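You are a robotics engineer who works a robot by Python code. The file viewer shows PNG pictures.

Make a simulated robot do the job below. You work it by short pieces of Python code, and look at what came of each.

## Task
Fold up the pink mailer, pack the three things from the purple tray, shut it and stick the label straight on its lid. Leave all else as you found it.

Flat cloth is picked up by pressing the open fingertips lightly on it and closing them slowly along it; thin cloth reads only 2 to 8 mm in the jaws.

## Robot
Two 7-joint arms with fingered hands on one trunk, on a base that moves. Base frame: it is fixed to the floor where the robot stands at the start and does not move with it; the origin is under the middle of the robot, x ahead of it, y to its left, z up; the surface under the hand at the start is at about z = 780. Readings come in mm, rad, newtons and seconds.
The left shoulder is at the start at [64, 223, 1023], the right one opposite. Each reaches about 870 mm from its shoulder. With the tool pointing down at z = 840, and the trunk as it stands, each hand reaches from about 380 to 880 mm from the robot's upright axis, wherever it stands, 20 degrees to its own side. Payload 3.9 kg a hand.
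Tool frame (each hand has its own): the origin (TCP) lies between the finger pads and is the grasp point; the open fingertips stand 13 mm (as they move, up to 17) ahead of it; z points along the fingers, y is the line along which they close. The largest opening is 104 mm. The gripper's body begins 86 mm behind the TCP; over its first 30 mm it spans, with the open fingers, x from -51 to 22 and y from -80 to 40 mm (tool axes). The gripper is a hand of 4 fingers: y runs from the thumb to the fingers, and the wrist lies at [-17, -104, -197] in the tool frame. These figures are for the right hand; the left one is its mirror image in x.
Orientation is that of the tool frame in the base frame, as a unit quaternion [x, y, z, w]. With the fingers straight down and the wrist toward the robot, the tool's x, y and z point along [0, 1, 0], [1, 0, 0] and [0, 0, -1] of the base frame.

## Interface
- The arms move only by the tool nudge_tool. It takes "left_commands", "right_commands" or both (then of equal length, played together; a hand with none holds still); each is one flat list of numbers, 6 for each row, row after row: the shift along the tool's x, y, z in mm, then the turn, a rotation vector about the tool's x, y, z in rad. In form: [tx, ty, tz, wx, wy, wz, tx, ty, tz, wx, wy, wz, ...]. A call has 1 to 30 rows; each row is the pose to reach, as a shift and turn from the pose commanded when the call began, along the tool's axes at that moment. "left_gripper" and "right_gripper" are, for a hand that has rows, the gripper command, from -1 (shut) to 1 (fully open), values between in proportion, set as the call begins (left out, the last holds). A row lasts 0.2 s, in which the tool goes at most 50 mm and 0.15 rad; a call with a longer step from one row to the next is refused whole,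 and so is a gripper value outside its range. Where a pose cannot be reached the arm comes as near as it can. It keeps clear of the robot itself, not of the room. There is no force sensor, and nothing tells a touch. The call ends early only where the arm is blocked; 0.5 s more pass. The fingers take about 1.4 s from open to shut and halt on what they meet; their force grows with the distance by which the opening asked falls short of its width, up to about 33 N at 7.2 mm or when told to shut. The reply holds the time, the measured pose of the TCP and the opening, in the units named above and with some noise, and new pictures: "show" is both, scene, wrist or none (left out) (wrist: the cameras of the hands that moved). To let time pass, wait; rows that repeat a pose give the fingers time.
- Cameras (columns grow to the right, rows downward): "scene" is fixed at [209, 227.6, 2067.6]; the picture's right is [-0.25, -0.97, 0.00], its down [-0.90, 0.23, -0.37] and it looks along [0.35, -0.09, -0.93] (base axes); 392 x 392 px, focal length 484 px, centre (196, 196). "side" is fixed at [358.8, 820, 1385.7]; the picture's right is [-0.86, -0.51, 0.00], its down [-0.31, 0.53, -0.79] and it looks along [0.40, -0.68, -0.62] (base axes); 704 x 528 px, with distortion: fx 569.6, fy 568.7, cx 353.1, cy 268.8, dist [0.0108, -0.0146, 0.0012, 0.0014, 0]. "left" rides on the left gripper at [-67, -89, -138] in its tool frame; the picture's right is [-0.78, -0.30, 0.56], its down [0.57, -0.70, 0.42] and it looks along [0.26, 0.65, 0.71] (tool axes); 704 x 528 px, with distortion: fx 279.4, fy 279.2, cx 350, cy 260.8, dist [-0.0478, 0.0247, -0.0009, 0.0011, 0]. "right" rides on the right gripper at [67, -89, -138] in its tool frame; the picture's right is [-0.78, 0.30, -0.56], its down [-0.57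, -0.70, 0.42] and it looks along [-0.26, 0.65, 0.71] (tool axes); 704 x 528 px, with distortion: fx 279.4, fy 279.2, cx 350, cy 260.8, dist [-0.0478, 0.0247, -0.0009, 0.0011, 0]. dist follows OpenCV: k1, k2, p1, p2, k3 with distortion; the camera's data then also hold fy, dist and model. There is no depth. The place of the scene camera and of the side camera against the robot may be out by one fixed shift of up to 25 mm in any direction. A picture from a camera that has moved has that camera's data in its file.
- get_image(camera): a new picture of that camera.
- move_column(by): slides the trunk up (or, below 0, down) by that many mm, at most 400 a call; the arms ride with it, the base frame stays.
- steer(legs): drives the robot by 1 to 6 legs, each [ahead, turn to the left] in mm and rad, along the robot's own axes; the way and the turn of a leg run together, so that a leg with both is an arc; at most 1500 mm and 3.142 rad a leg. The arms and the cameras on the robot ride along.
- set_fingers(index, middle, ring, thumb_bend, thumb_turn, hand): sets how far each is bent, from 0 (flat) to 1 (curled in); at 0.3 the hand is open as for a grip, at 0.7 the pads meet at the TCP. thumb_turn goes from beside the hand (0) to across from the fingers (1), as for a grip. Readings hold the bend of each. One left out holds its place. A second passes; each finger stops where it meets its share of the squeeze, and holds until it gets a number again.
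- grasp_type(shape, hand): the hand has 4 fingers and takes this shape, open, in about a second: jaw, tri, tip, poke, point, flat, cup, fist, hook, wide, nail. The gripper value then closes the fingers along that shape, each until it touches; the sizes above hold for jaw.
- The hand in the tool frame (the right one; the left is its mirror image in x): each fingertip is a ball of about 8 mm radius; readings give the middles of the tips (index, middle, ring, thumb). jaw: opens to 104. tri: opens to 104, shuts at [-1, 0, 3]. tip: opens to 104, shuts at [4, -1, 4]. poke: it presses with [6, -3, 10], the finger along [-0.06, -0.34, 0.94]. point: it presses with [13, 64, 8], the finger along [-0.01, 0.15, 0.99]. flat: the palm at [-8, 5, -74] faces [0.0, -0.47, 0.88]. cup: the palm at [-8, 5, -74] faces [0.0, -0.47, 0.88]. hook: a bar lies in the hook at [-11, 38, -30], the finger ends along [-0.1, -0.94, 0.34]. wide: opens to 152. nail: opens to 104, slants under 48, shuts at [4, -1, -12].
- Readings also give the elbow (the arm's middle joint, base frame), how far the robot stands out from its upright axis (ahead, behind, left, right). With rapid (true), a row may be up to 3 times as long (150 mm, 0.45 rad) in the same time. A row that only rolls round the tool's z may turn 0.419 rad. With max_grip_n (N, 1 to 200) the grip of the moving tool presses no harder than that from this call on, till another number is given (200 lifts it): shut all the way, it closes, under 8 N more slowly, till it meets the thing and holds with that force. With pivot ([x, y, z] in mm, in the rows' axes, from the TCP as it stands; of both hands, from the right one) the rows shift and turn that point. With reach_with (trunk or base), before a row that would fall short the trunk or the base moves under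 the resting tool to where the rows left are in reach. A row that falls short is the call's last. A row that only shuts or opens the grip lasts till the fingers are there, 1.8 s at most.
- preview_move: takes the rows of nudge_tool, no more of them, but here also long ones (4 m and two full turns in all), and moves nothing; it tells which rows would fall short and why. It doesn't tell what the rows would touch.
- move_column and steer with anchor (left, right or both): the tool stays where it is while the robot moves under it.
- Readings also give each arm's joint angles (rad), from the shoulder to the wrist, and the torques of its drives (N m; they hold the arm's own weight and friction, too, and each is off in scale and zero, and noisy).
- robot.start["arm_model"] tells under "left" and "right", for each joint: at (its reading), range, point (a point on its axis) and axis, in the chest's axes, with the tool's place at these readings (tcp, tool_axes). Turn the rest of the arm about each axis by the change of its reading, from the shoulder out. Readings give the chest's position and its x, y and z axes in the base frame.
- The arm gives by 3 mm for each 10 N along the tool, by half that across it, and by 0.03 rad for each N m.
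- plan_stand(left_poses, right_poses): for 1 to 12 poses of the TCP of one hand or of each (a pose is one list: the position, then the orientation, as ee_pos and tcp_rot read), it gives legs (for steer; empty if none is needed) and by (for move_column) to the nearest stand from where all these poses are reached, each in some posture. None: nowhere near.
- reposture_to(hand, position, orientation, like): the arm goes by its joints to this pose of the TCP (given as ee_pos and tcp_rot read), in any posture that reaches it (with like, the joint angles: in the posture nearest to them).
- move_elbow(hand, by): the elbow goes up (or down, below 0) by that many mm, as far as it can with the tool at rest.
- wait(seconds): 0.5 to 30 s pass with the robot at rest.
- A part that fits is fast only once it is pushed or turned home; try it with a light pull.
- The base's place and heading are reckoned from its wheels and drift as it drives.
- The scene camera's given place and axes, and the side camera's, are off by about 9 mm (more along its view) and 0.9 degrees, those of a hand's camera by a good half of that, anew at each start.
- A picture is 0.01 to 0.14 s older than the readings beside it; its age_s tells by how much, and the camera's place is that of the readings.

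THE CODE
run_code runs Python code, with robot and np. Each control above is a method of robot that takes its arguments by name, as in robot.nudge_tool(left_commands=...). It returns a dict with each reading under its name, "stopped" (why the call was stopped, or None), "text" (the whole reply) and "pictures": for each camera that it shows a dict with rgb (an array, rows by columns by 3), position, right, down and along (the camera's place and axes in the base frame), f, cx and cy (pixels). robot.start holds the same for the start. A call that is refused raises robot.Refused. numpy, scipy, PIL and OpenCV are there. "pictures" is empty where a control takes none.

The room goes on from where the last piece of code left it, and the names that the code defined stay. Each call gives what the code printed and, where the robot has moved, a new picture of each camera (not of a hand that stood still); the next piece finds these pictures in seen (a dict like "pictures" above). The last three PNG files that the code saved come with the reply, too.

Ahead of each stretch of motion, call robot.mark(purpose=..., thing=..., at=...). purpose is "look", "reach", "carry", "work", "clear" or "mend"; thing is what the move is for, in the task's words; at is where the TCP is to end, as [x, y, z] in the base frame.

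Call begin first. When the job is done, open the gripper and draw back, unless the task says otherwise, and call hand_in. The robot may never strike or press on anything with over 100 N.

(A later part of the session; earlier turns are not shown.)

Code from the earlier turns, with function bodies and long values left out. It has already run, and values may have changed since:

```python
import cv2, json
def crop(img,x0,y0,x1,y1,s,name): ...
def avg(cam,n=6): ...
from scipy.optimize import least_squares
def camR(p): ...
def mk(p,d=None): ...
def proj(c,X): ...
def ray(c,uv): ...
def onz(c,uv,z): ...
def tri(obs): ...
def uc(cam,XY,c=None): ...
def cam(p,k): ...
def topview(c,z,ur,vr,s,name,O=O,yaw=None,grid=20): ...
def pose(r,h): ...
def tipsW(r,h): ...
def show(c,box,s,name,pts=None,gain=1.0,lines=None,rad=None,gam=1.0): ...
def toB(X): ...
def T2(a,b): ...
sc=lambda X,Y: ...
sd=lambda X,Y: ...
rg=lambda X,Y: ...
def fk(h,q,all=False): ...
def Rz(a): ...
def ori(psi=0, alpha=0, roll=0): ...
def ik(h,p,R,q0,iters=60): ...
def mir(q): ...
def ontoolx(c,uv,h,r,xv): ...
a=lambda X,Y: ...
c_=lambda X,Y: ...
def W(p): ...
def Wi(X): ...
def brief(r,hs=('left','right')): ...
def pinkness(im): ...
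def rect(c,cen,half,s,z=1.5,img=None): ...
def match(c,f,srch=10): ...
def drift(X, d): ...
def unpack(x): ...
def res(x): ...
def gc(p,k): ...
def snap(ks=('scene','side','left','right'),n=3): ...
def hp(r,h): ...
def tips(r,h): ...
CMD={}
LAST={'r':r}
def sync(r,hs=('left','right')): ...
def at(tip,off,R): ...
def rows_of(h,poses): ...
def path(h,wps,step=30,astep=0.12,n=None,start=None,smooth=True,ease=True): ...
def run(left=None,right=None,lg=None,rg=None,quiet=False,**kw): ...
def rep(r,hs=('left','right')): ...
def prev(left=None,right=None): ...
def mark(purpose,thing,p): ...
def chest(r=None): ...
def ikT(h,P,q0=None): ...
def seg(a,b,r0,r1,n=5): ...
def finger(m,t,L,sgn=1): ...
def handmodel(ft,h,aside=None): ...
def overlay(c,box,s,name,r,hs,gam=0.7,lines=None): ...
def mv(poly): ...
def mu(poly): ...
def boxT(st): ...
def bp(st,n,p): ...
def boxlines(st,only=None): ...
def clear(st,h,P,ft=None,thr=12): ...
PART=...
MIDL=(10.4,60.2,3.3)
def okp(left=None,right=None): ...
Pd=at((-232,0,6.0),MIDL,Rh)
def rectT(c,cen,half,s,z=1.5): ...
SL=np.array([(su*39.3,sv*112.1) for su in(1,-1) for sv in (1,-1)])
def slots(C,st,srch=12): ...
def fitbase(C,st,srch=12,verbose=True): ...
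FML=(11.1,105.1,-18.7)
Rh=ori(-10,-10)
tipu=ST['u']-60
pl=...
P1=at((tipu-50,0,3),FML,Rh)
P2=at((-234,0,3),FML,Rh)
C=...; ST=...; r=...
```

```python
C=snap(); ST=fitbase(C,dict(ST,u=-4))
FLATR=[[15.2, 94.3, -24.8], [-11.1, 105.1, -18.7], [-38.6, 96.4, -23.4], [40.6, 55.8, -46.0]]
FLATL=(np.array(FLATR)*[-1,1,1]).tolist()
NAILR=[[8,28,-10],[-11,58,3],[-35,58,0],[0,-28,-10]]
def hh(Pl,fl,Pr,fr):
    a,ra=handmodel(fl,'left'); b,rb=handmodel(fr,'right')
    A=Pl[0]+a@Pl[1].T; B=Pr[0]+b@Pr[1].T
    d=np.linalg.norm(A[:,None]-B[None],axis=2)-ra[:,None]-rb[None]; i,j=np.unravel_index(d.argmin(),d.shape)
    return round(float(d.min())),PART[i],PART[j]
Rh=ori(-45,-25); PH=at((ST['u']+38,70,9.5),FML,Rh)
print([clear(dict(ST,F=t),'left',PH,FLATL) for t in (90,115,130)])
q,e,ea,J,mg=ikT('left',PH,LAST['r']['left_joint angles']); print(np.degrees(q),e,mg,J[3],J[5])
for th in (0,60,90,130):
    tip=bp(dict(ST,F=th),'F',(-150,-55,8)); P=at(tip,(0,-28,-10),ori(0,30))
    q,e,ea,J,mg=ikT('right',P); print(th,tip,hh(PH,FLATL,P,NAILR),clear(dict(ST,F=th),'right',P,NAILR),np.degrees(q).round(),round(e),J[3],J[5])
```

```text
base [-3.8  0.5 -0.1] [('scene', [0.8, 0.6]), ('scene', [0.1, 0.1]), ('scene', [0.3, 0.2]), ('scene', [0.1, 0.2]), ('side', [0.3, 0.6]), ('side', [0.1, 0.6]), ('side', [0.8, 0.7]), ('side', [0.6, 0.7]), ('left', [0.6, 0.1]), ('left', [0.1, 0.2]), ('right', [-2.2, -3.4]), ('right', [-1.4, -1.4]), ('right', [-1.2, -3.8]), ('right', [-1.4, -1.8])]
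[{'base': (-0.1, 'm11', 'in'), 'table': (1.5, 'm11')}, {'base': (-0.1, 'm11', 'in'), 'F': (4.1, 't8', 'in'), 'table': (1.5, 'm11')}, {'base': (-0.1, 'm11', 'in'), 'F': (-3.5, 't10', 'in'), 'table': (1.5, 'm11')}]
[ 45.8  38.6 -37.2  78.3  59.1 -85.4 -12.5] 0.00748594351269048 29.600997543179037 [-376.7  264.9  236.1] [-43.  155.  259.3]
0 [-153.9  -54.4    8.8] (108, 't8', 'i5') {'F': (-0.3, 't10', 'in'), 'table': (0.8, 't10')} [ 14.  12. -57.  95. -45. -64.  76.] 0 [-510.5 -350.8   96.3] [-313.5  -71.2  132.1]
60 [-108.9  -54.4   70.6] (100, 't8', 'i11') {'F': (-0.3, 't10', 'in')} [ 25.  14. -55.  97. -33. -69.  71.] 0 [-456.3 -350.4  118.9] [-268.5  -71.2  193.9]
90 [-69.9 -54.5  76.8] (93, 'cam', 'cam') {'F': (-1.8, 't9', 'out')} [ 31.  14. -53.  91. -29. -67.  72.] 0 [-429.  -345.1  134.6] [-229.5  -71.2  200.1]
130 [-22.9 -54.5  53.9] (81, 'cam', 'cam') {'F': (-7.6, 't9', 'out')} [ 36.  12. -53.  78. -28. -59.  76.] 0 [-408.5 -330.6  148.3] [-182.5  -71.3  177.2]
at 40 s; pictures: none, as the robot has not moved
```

```python
Rh=ori(-38,-30); hold=np.array([ST['u']+42,65,0.])
PH=at(hold+[0,0,9.5],FML,Rh)
print([clear(dict(ST,F=t),'left',PH,FLATL) for t in (115,130)])
Rm=ori(-15,-14)
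pl=path('left',[at((-100,8,24),FML,Rm),at(hold+[-30,-10,36],FML,ori(-34,-28)),at(hold+[0,0,14],FML,Rh)],step=25)+[at(hold+[0,0,h],FML,Rh) for h in (10,6,4)]
Rs=ori(0,30); Pr=at((-185,-55,75),(0,-28,-10),Rs)
pr=path('right',[(np.array([-60,-250,110.]),ori(50,5)),Pr],step=35)
N=max(len(pl),len(pr)); print(len(pl),len(pr))
print([hh(pl[min(i,len(pl)-1)],FLATL,pr[min(i,len(pr)-1)],FLATR)[0] for i in range(N)])
if okp(left=pl) and okp(right=pr):
    mark('reach','front wall of the pink mailer',Pr[0])
    r=run(left=pl,right=pr)
    r=robot.grasp_type(shape='nail',hand='right'); LAST['r']=r; print(r['right_fingertips'],r['right_bend'])
    P2=at((-175,-55,35),(0,-28,-10),Rs)
    r=run(right=path('right',[P2],step=8),rg=-0.3); print(r['right_fingertips'])
```

```text
[{'base': (-0.1, 'm11', 'in'), 'table': (1.5, 'm11')}, {'base': (-0.1, 'm11', 'in'), 'F': (5.0, 't9', 'in'), 'table': (1.5, 'm11')}]
14 13
[232, 217, 201, 183, 164, 145, 130, 121, 115, 112, 104, 93, 84, 83]
PREVIEW right hand would fall short: row 11, 12, 13 (row 11: the arm would meet the other arm; short by 12.0 mm and 0.052 rad; the last pose is in reach with the trunk moved by -100.0 mm; with reach_with the robot looks for a place from which the rows are in reach)
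right fingertips at the last pose, as now bent (base frame): [[575.0, 261.0, 928.0], [582.0, 232.0, 929.0], [567.0, 206.0, 929.0], [534.0, 293.0, 929.0]]
at 40 s; pictures: scene, side
```

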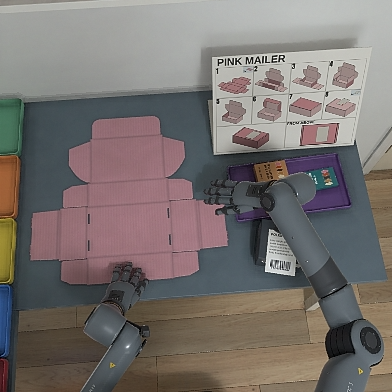

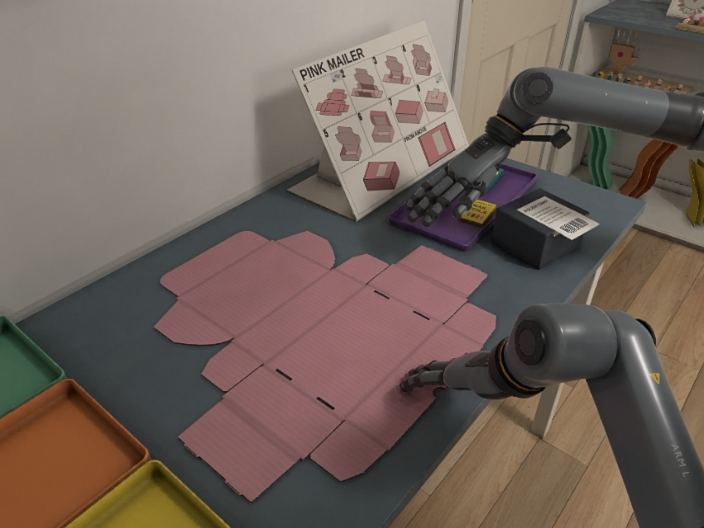

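```python
def okp(left=None,right=None):
    L={h:list(v) for h,v in (('left',left),('right',right)) if v}
    N=max(len(v) for v in L.values()); a={}
    for h,v in L.items():
        v=v+[v[-1]]*(N-len(v))
        if N>30: v=[v[int(round(i))] for i in np.linspace(0,N-1,30)]
        a[h+'_commands']=rows_of(h,v)
    t=robot.preview_move(**a)['text']
    good='fall short' not in t
    if not good: print('PREVIEW',t[:900])
    return good
if okp(left=pl,right=pr):
    mark('reach','front wall of the pink mailer',Pr[0])
    r=run(left=pl,right=pr)
    r=robot.grasp_type(shape='nail',hand='right'); LAST['r']=r; print(r['right_fingertips'],r['right_bend'])
    P2=at((-175,-55,35),(0,-28,-10),Rs)
    r=run(right=path('right',[P2],step=8),rg=-0.3); print(r['right_fingertips'])
```

```text
left tcp [-47.2 117.7  42. ] err [ 0.5 -0.4  1.6] aerr [-0.4 -1.   0.3] gap 0.0 q [ 44.  22. -21.  72.  38. -97. -13.] elb [-371.  195.  202.]
    tips [[15.4, 48.9, 14.9], [40.8, 63.9, 7.9], [53.4, 89.6, 16.0], [-15.9, 40.7, 55.9]] bend [0.01, 0.0, 0.01, 0.7, 0.0]
right tcp [-155.6  -55.7   80.2] err [ 0.2 -0.7 -0.1] aerr [-0.   0.1 -0.1] gap 95.9 q [ 15.  14. -59. 108. -41. -75.  69.] elb [-505. -361.  100.]
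    tips [[-86.1, -40.6, 148.6], [-73.8, -66.9, 148.7], [-83.7, -94.4, 148.5], [-130.0, -15.1, 147.8]] bend [0.0, 0.0, 0.0, 0.7, 0.0]
[[11.9, 59.0, 4.0], [-11.4, -3.1, -39.9], [-30.0, -7.4, -48.1], [8.8, -53.3, 3.8]] [0.31, 0.9, 0.91, 0.32, 0.92]
right tcp [-146.2  -55.3   40.1] err [-0.5 -0.3 -0.2] aerr [-0.1  0.1  0. ] gap 36.3 q [ 15.  15. -60. 102. -43. -70.  75.] elb [-506. -363.  101.]
    tips [[-129.7, -46.3, 62.6], [-172.5, -66.5, 77.6], [-179.3, -85.1, 83.8], [-176.1, -54.3, 38.1]] bend [0.68, 0.93, 0.95, 0.47, 1.0]
[[9.0, 25.6, -11.3], [-11.2, -4.1, -45.6], [-29.8, -7.0, -54.3], [1.0, -26.9, -13.1]]
at 47 s; pictures: scene, right, left, side
```

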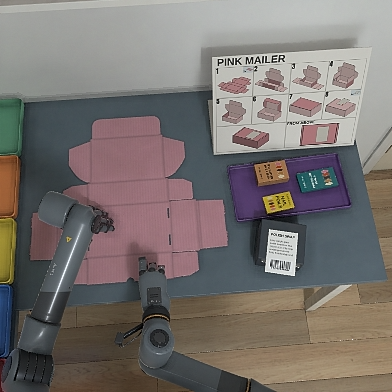

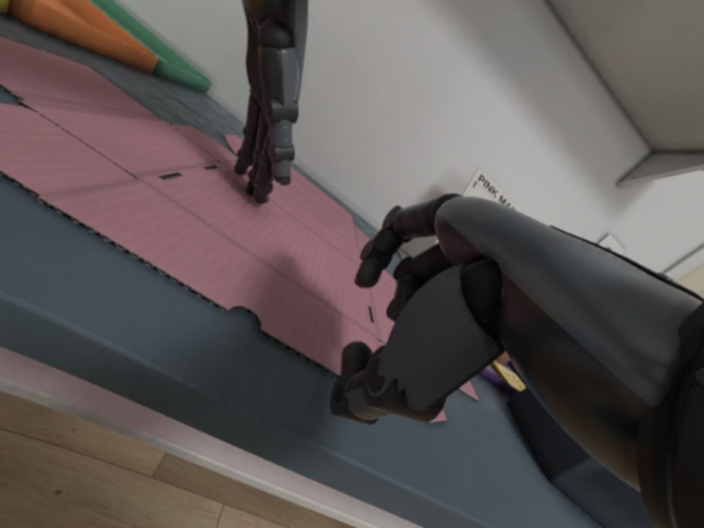

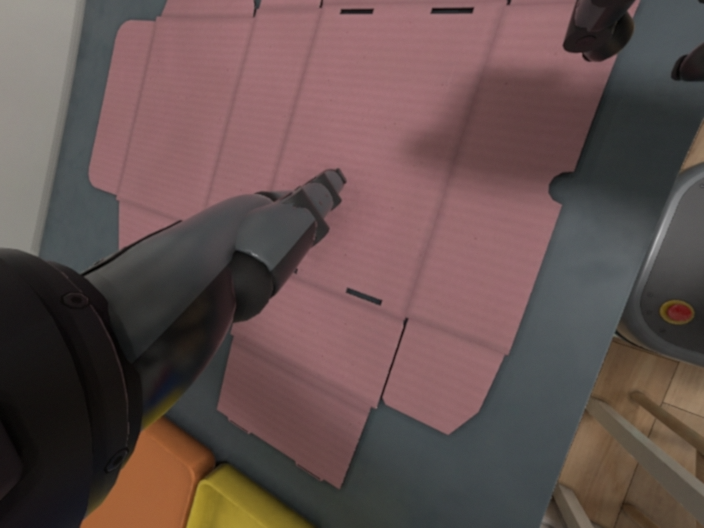

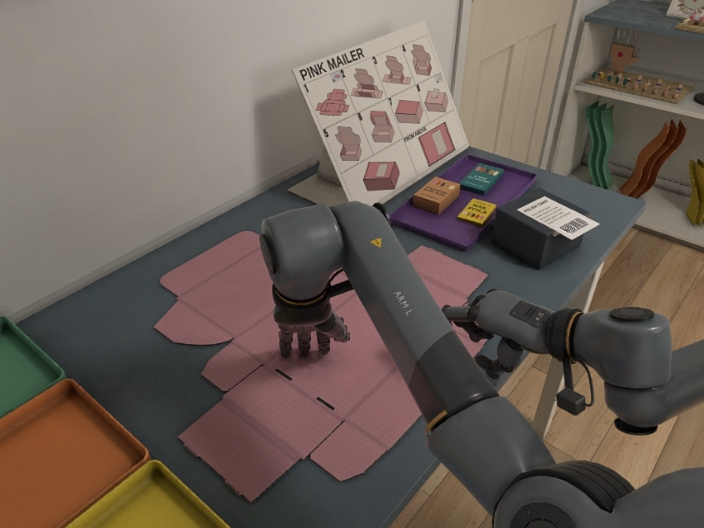

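```python
C=snap(n=6); r=LAST['r']; T=tips(r,'right')
show(C['right'],(210,270,450,440),6,'a.png',T,rad=8,gam=0.5,lines=boxlines(ST,['F','base']))
show(C['side'],(430,280,550,400),9,'b.png',T,rad=8,gam=0.5)
show(C['left'],(540,0,704,220),6,'c.png',T,rad=8,gam=0.5,lines=boxlines(ST,['F','base']))
ST=fitbase(C,ST)
```

```text
base [-3.6 -0.4 -0.2] [('scene', [-0.1, -1.0]), ('scene', [0.4, -0.7]), ('side', [0.0, -0.5]), ('side', [1.0, -0.2]), ('left', [1.0, 0.8]), ('right', [-3.5, 0.5]), ('right', [-1.0, 0.8]), ('right', [-0.1, 0.3])]
at 47 s; pictures: a.png, b.png, c.png
```

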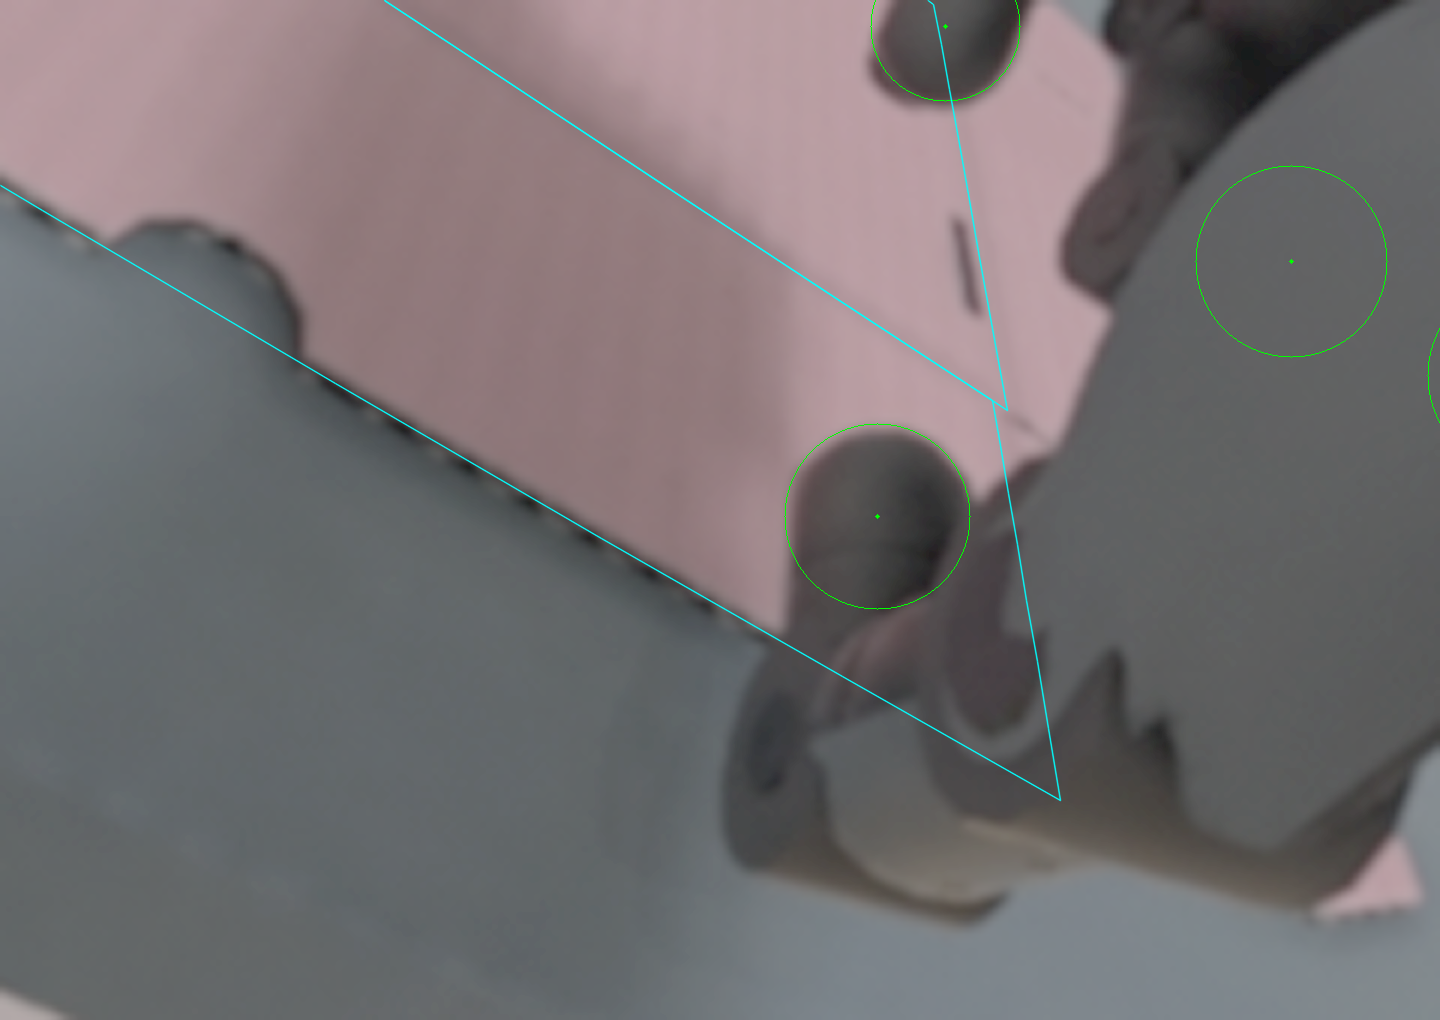

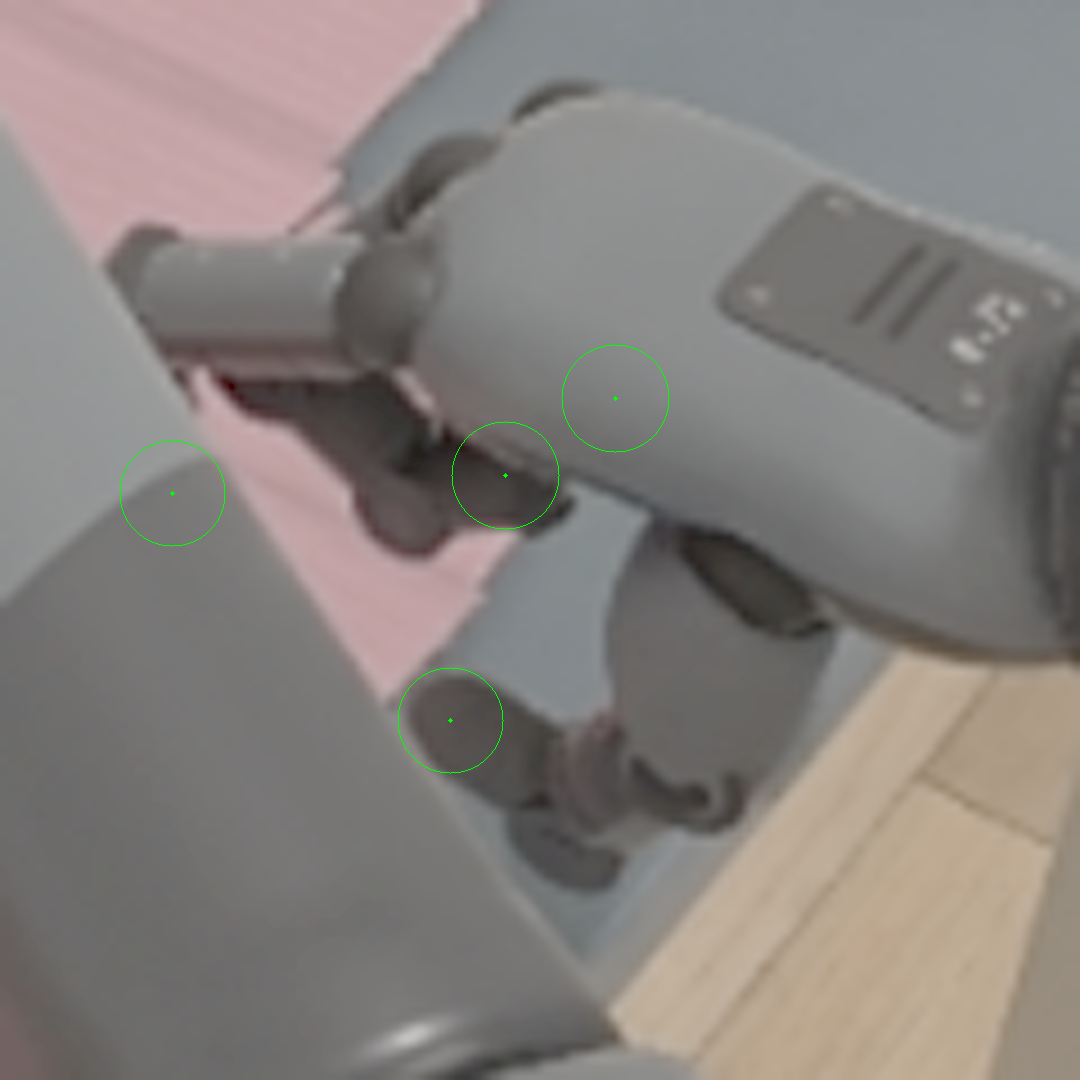

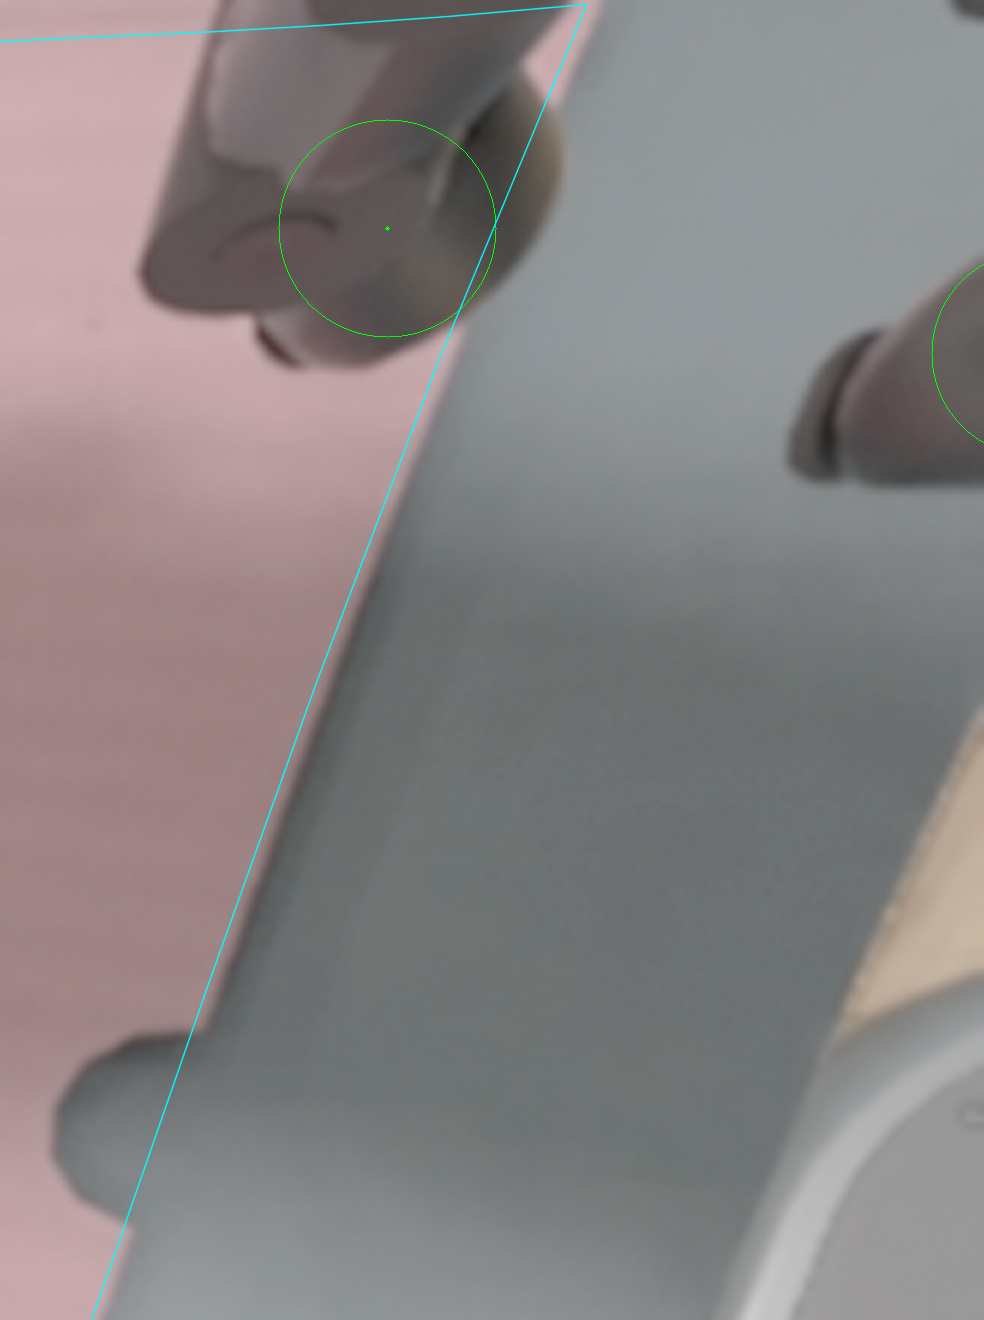

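```python
def otx(c,uv,h,xv,r=None):
    p,R=hp(r or LAST['r'],h); o=(c['t']-p)@R; v=ray(c,uv)@R
    return o+v*(xv-o[0])/v[0]
a=lambda X,Y:(210+X/6,270+Y/6)
for n,pt,xv in [('tip',(877,517),1),('IP',(768,742),10),('IP',(768,742),8),('MCP',(990,690),13)]:
    print(n,otx(C['right'],a(*pt),'right',xv))
b=lambda X,Y:(430+X/9,280+Y/9)
for n,pt,xv in [('tip',(450,722),1),('IP',(565,850),10),('MCP',(690,790),13)]:
    print(n,otx(C['side'],b(*pt),'right',xv))
```

```text
tip [  1.  -26.9 -13. ]
IP [ 10. -51. -23.]
IP [  8.  -49.9 -19.3]
MCP [ 13.  -51.7 -52.4]
tip [  1.  -27.  -12.7]
IP [ 10.  -49.9 -22.5]
MCP [ 13.  -51.  -54.8]
at 47 s; pictures: none, as the robot has not moved
```

```python
TH=np.array([1.0,-26.9,-13.1]); NL=TH+[0,4.1,11.3]
Rs=ori(ST['yaw'],7)
E=bp(ST,'F',(-147,-55)); print(E)
nP=lambda du,h:at((E[0]+du,E[1],h),NL,Rs)
pr=path('right',[nP(-12,10),nP(-10,3)],step=12,astep=0.09)+[nP(-9,0.5),nP(-8,-1.5)]
mark('reach','front wall of the pink mailer',nP(3,0)[0])
if okp(right=pr):
    r=run(right=pr); print(r['right_fingertips'],r['right_joint torques'])
    p,R=hp(r,'right'); print('nail',p+R@NL)
```

```text
[-150.8  -54.8    0.8]
right tcp [-135.1  -56.4    0.1] err [ 0.8 -0.5  0.6] aerr [0.1 0.  0.1] gap 36.3 q [ 25.  14. -56.  98. -12. -79.  66.] elb [-460. -352.  118.]
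    tips [[-111.0, -47.5, 14.4], [-144.7, -67.7, 44.8], [-148.7, -86.3, 53.1], [-163.3, -56.9, 9.3]] bend [0.68, 0.93, 0.95, 0.47, 1.0]
[[9.0, 25.6, -11.3], [-11.2, -4.1, -45.6], [-29.8, -7.0, -54.3], [-0.5, -26.9, -12.6]] [11.01, -2.34, 6.61, 4.58, -1.09, 0.22, -0.19]
nail [-157.9  -55.4   -0.9]
at 49 s; pictures: scene, right, side
```

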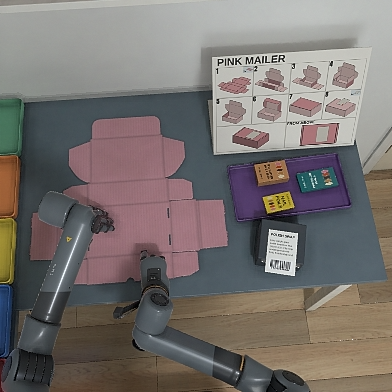

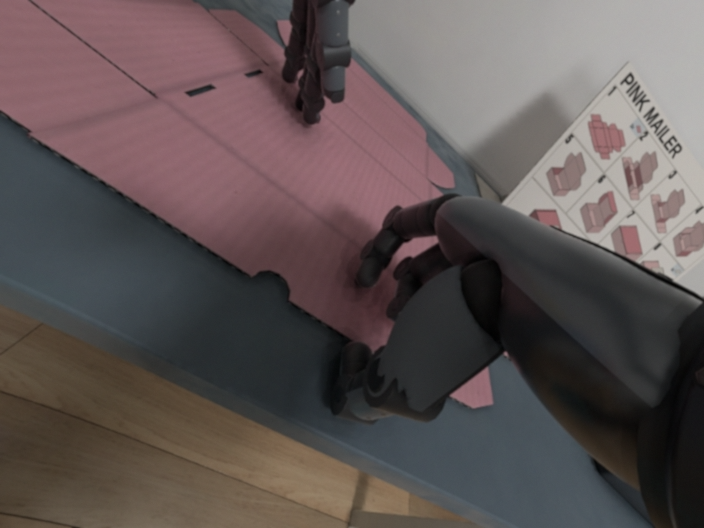

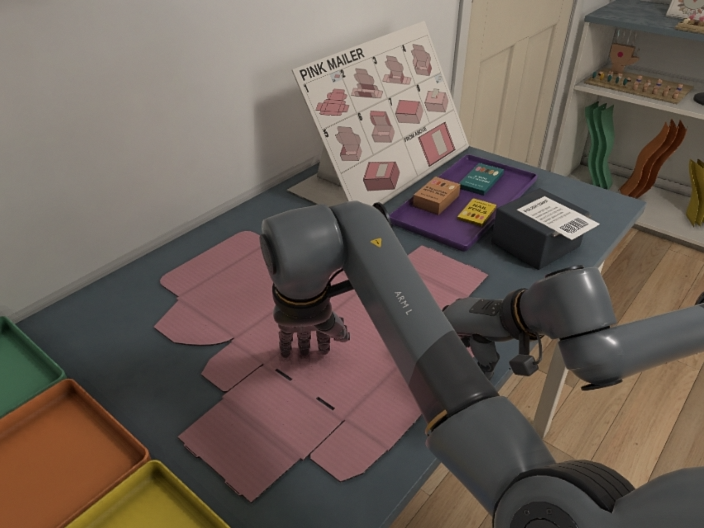

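```python
def nailinfo(r,h='right',off=NL):
    p,R=hp(r,h); print('  nail',p+R@off,'ft',r[h+'_fingertips'][3],'tq',r[h+'_joint torques'])
mark('work','front wall of the pink mailer',nP(5,8)[0])
r=run(right=[nP(-5,-1.8),nP(-2,-1.8),nP(0,-1.8),nP(2,-1.8),nP(3.5,-1.5)]); nailinfo(r)
Ca=snap(('right',),3)
r=run(right=[nP(4,1),nP(4.2,4),nP(4.6,8)]); nailinfo(r)
Cb=snap(('right','left'),3)
show(Ca['right'],(210,250,450,420),6,'a.png',tips(r,'right'),gam=0.5,lines=boxlines(ST,['F','base']))
show(Cb['right'],(210,250,450,420),6,'b.png',tips(r,'right'),gam=0.5,lines=boxlines(ST,['F','base']))
show(Cb['left'],(540,0,704,220),6,'c.png',gam=0.5,lines=boxlines(ST,['F','base']))
```

```text
right tcp [-124.8  -55.5   -0.5] err [-0.4  0.4  0. ] aerr [0.1 0.  0.1] gap 36.7 q [ 26.  13. -55.  96. -11. -79.  66.] elb [-454. -350.  123.]
    tips [[-100.8, -46.6, 13.8], [-134.5, -66.8, 44.2], [-138.4, -85.4, 52.5], [-154.3, -55.7, 9.0]] bend [0.68, 0.93, 0.95, 0.46, 1.0]
  nail [-147.7  -54.5   -1.5] ft [-0.2, -28.1, -13.0] tq [13.26, -2.37, 7.87, 4.87, -1.51, 0.47, -0.05]
right tcp [-123.1  -54.6    9.5] err [0.2 1.3 0.5] aerr [0.1 0.  0.1] gap 36.8 q [ 26.  13. -55.  97. -11. -80.  65.] elb [-449. -346.  123.]
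    tips [[-99.1, -45.7, 23.8], [-132.8, -65.9, 54.2], [-136.8, -84.5, 62.5], [-151.8, -53.8, 20.1]] bend [0.68, 0.93, 0.95, 0.47, 1.0]
  nail [-146.   -53.6    8.5] ft [0.8, -27.2, -14.0] tq [11.95, -2.28, 6.93, 5.2, -1.36, 0.22, -0.1]
at 52 s; pictures: scene, right, side, a.png, b.png, c.png
```

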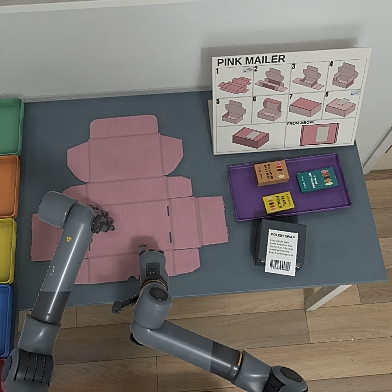

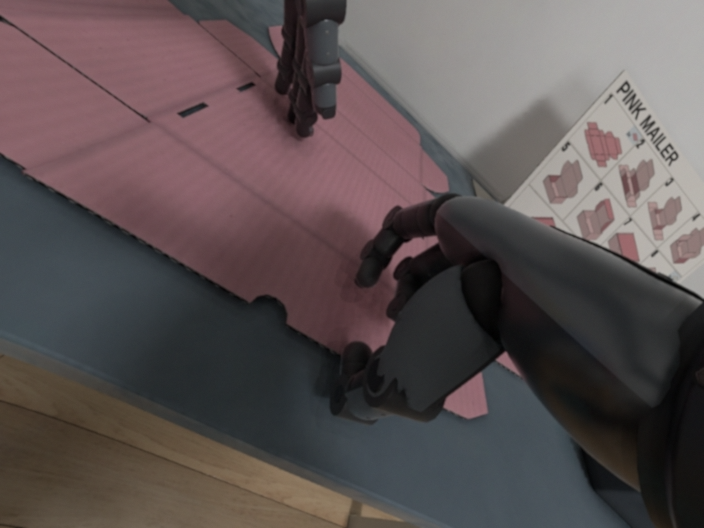

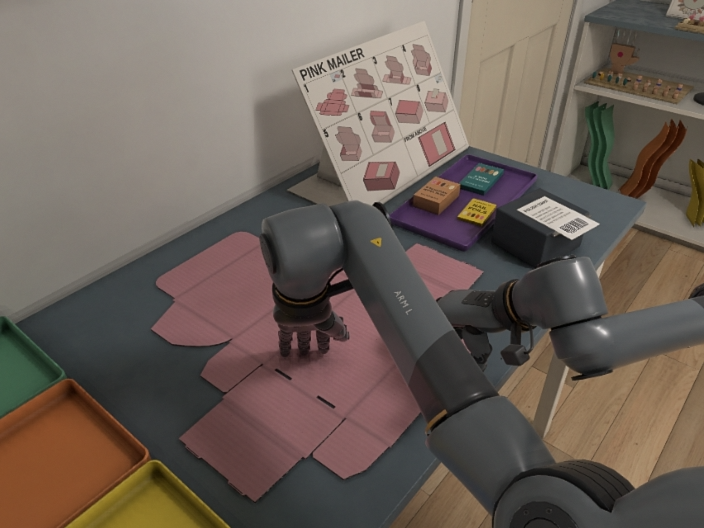

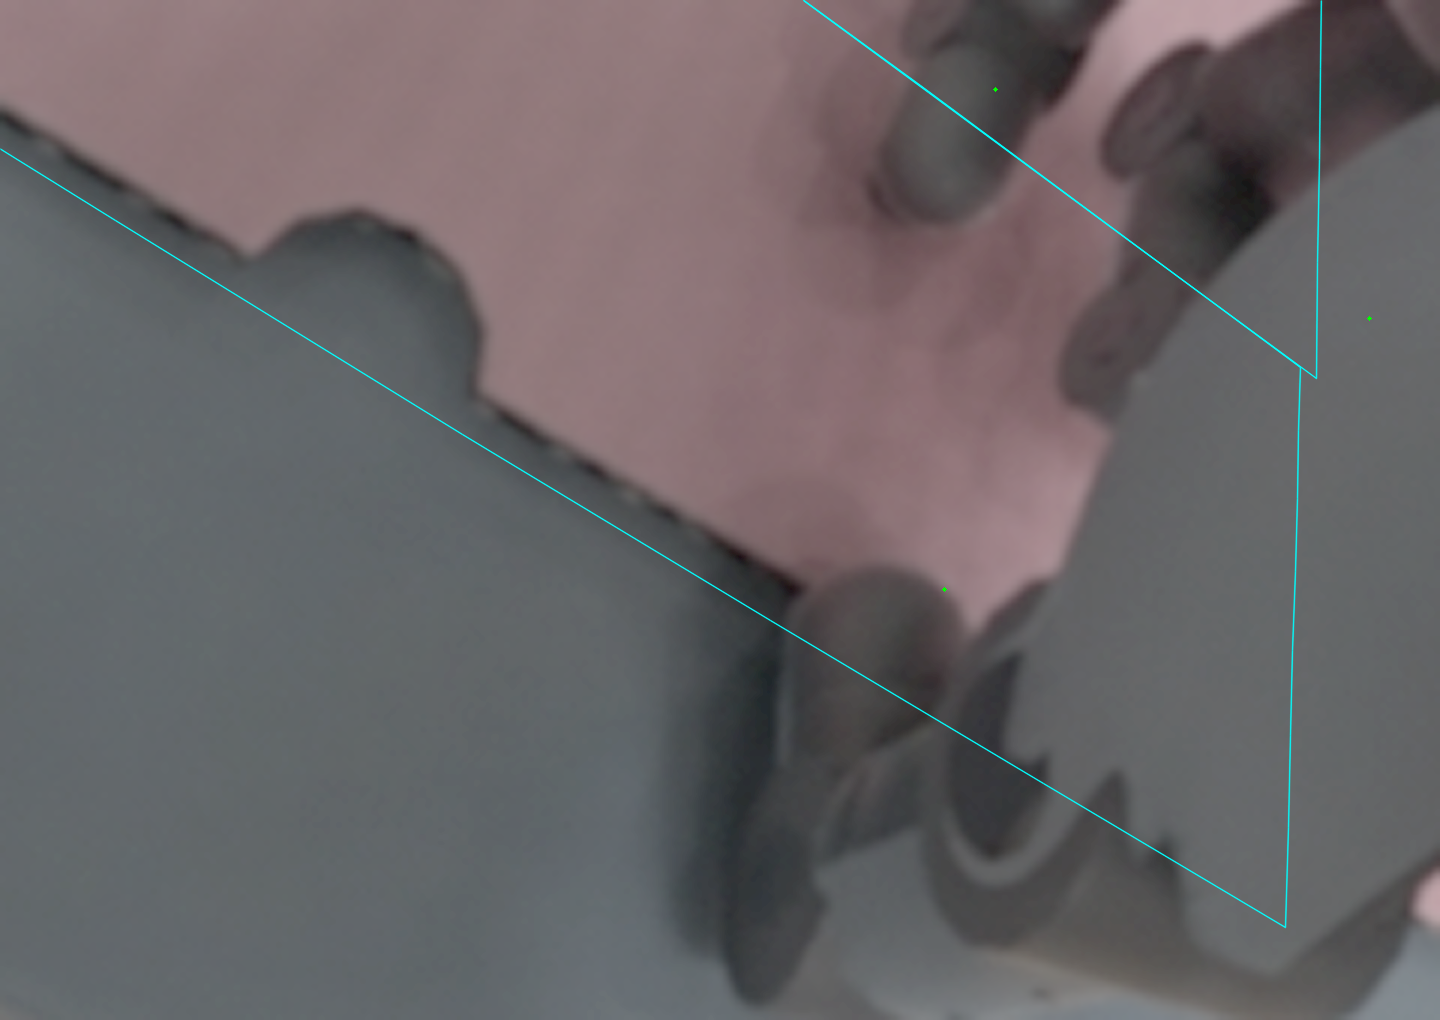

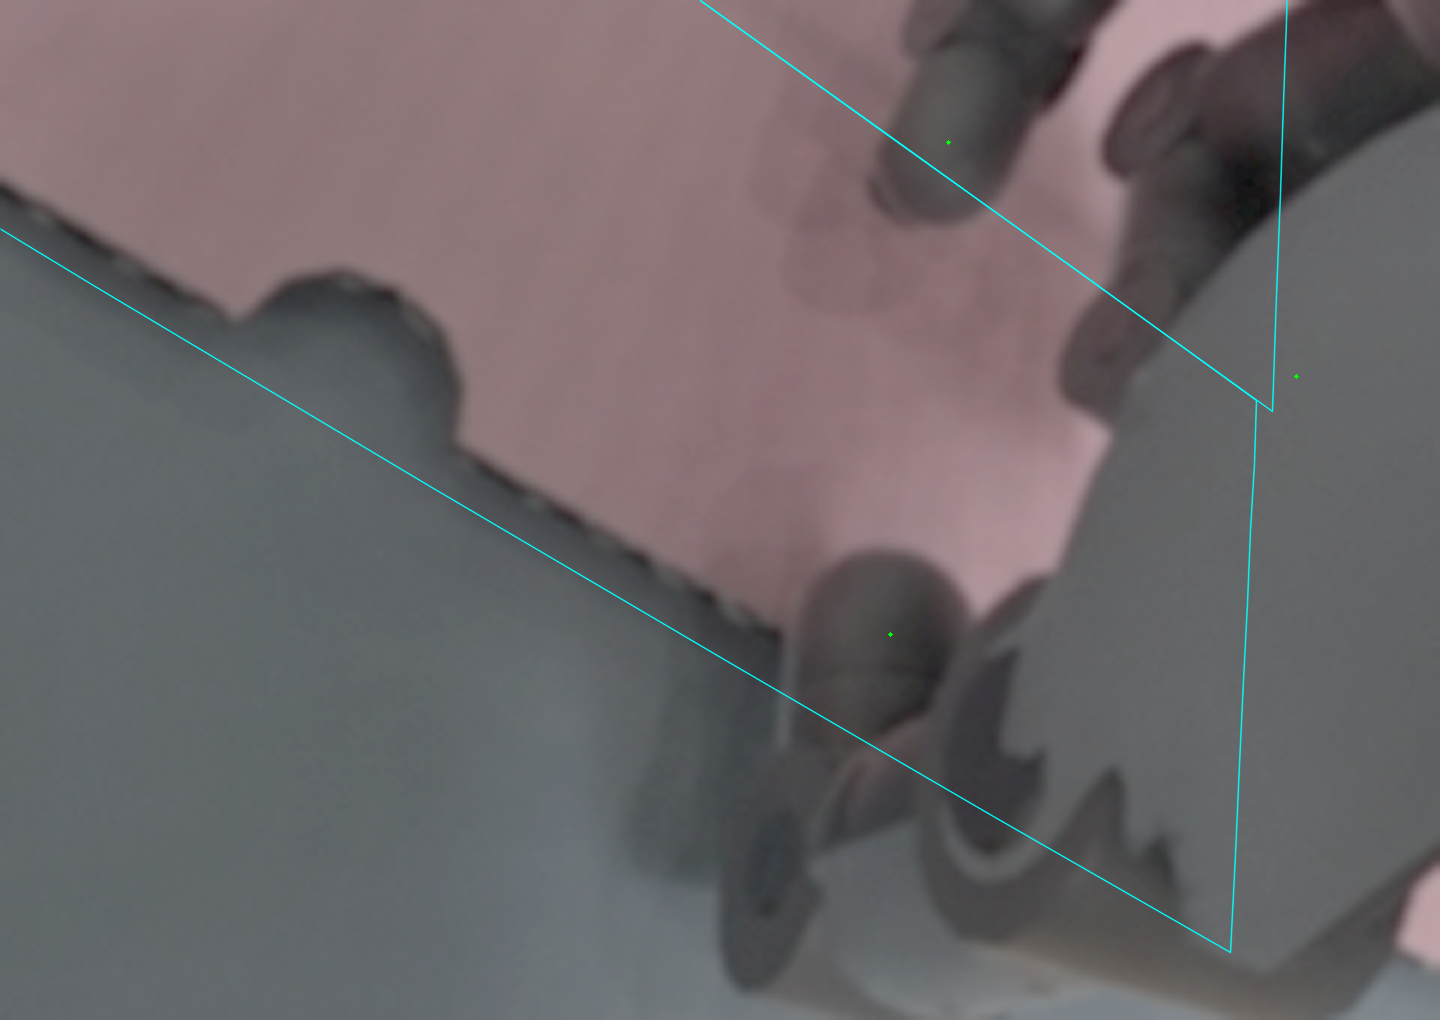

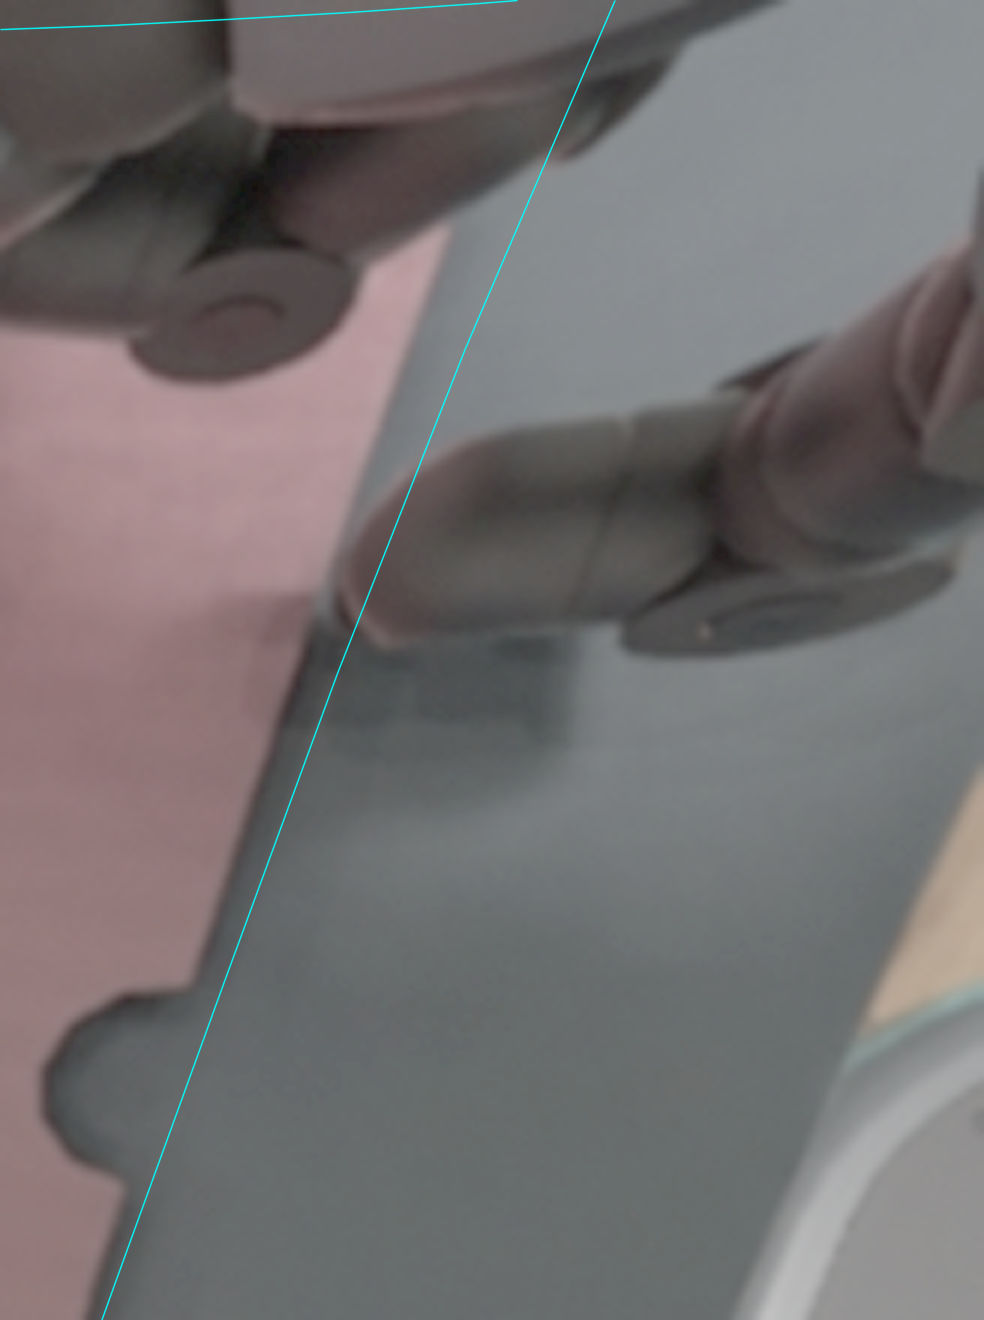

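```python
C=snap(); ST=fitbase(C,dict(ST,u=-2,yaw=1.5))
IXR=np.array([9,25.6-4,-11.3+10.0]); IXL=IXR*[-1,1,1]
EL=bp(ST,'iL',(71.5,208)); ER=bp(ST,'iR',(71.5,-208)); print(EL,ER)
Rl=ori(0,-7); Rr=ori(0,-7)
hkL=lambda u,h:at((u,EL[1],h),IXL,Rl); hkR=lambda u,h:at((u,ER[1],h),IXR,Rr)
for h,P in (('left',hkL(EL[0]+9,0)),('right',hkR(ER[0]+9,0))):
    q,e,ea,J,mg=ikT(h,P,LAST['r'][h+'_joint angles']); print(h,np.degrees(q),round(e,1),mg,J[3],J[5])
pl=path('left',[(CMD['left'][0]+[15,15,22],ori(-30,-26)),hkL(EL[0]+9,35)],step=25,n=12)
pr=path('right',[(CMD['right'][0]+[15,-15,22],ori(0,5)),hkR(ER[0]+9,35)],step=25,n=12)
print(okp(left=pl+[hkL(EL[0]+9,-2),hkL(-100,-2)],right=pr+[hkR(ER[0]+9,-2),hkR(-100,-2)]))
```

```text
base [-0.1 -1.2  1.1] [('scene', [-0.0, -0.7]), ('scene', [-0.0, -0.6]), ('side', [0.2, -0.1]), ('side', [1.2, -0.0]), ('left', [1.2, -0.5]), ('right', [-2.8, 1.4]), ('right', [-1.3, 1.5])]
[ 67.5 208.    0.8] [  75.2 -207.9    0.8]
left [ 43.4  25.  -16.1  55.3  28.4 -64.   10.8] 0.0 48.01275659673292 [-374.4  214.6  207.1] [-24.8 233.7 209.2]
right [ 51.8  19.7 -42.2  56.   30.  -63.2  38. ] 0.0 42.66036766513036 [-346.  -353.6  223.7] [ -17.3 -233.6  209.2]
True
at 52 s; pictures: scene, side
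```

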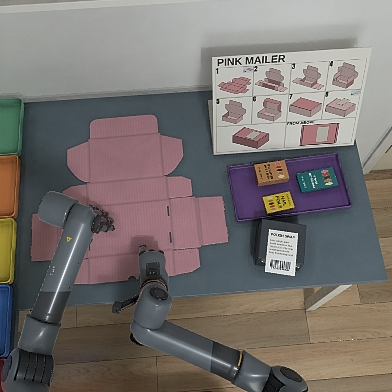

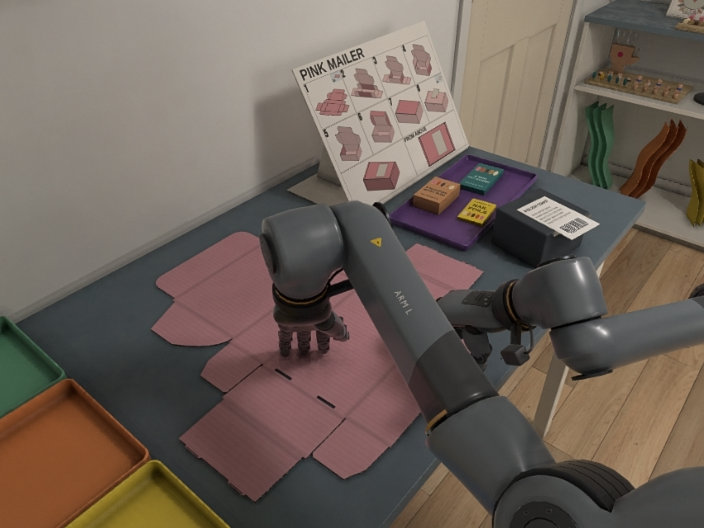

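```python
EL[1]=211; ER[1]=-211
pl=path('left',[(CMD['left'][0]+[15,15,22],ori(-30,-26)),hkL(EL[0]+11,35)],step=25,n=12)
pr=path('right',[(CMD['right'][0]+[15,-15,22],ori(0,5)),hkR(ER[0]+11,35)],step=25,n=12)
mark('reach','side flaps of the pink mailer',hkR(ER[0]+9,0)[0])
r=run(left=pl,right=pr,quiet=True)
r=robot.grasp_type(shape='nail',hand='left'); LAST['r']=r
pl=[hkL(EL[0]+11,h) for h in (33,30,26,21,16,11,6,2,-1,-2.5)]
pr=[hkR(ER[0]+11,h) for h in (33,30,26,21,16,11,6,2,-1,-2.5)]
r=run(left=pl,right=pr,lg=-0.3); print(r['left_fingertips'],r['right_fingertips'])
```

```text
left tcp [ 57.5 218.7   0.1] err [ 0.6 -1.3  1.3] aerr [ 0.2 -0.1  0.3] gap 36.3 q [ 44.  23. -13.  54.  26. -64.   9.] elb [-373.  207.  204.]
    tips [[84.1, 209.6, 8.7], [60.4, 229.8, 45.7], [57.1, 247.9, 53.7], [32.3, 218.1, 17.0]] bend [0.69, 0.93, 0.95, 0.47, 1.0]
right tcp [  63.8 -220.3   -1.4] err [-0.8 -0.3 -0.2] aerr [ 0.  -0.1  0.1] gap 36.9 q [ 50.  17. -36.  55.  25. -64.  34.] elb [-350. -344.  215.]
    tips [[90.6, -211.2, 6.7], [65.3, -231.5, 44.4], [63.5, -250.1, 53.3], [38.5, -219.5, 15.8]] bend [0.68, 0.93, 0.95, 0.47, 1.0]
[[-9.2, 25.3, -11.8], [11.3, -2.6, -45.6], [29.4, -6.8, -53.1], [-0.4, -27.1, -13.7]] [[9.0, 25.6, -11.3], [-11.2, -4.1, -45.6], [-29.8, -7.0, -54.3], [0.8, -27.2, -14.0]]
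at 58 s; pictures: scene, right, left, side
```

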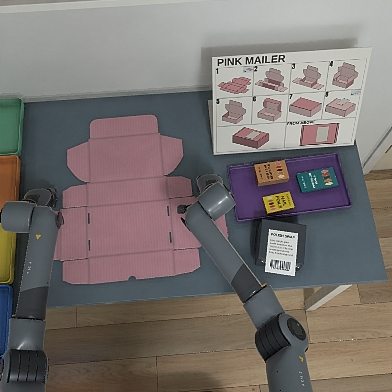

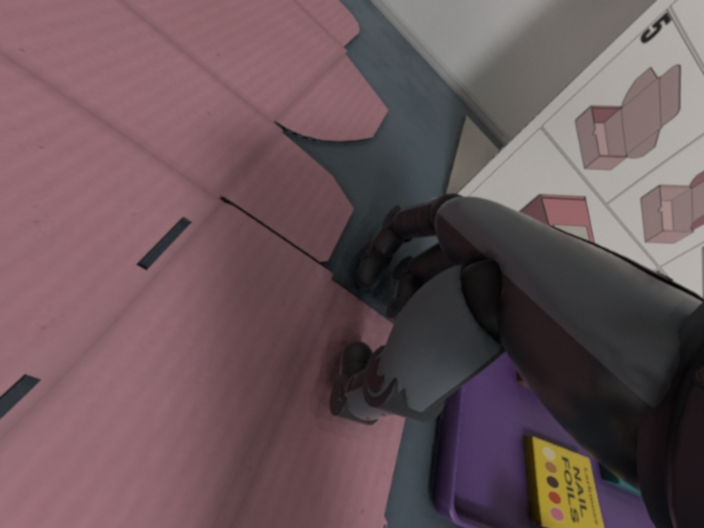

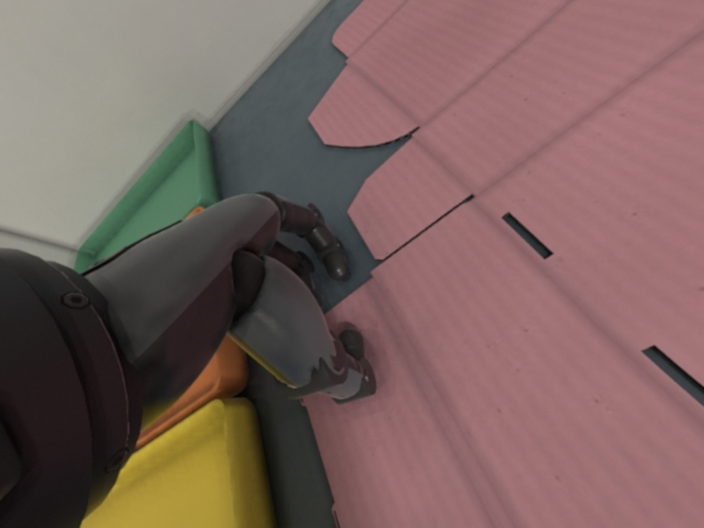

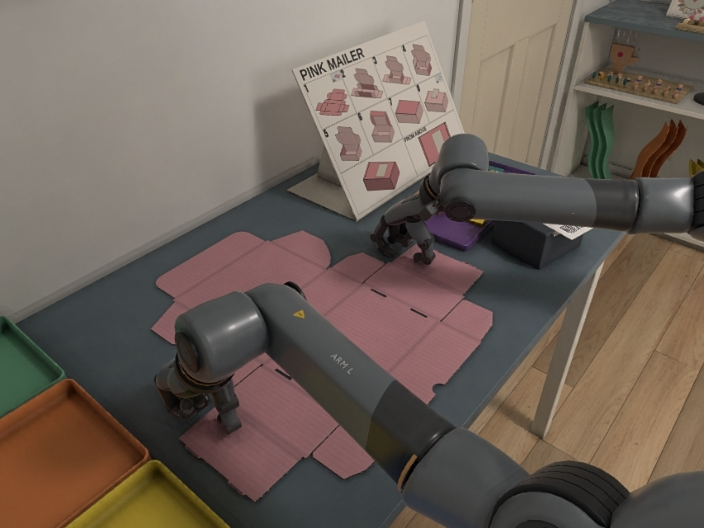

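```python
print(r['left_joint torques'],r['right_joint torques'])
r=run(left=[hkL(EL[0]+9,-4),hkL(EL[0]+7,-5.2)],right=[hkR(ER[0]+9,-4),hkR(ER[0]+7,-5.5)]); print(r['left_fingertips'][0],r['right_fingertips'][0],r['left_joint torques'],r['right_joint torques'])
```

```text
[21.64, 9.16, 4.13, 10.6, -1.21, 0.44, 0.18] [18.86, 2.81, 6.71, 4.29, -0.95, 0.23, -0.1]
left tcp [ 54.8 218.3  -2.4] err [ 1.8 -1.7  1.5] aerr [ 0.  -0.2  0.3] gap 37.0 q [ 43.  23. -13.  55.  25. -64.   9.] elb [-375.  210.  201.]
    tips [[81.5, 209.6, 6.6], [57.5, 229.6, 43.2], [54.1, 247.7, 51.1], [29.5, 217.8, 14.4]] bend [0.68, 0.93, 0.95, 0.47, 1.0]
right tcp [  61.1 -220.5   -2.6] err [ 0.5 -0.5  1.6] aerr [ 0.1 -0.3  0.1] gap 37.5 q [ 49.  17. -36.  56.  25. -64.  35.] elb [-351. -346.  209.]
    tips [[87.4, -210.4, 6.3], [62.4, -231.8, 43.1], [60.5, -250.4, 52.1], [35.7, -219.8, 14.5]] bend [0.68, 0.93, 0.95, 0.47, 1.0]
[-8.8, 25.5, -12.1] [10.1, 25.1, -11.9] [17.08, 8.76, 3.6, 8.61, -0.73, -0.1, -0.08] [16.31, 2.64, 5.71, 3.21, -0.65, -0.04, -0.19]
at 59 s; pictures: scene, right, side
```

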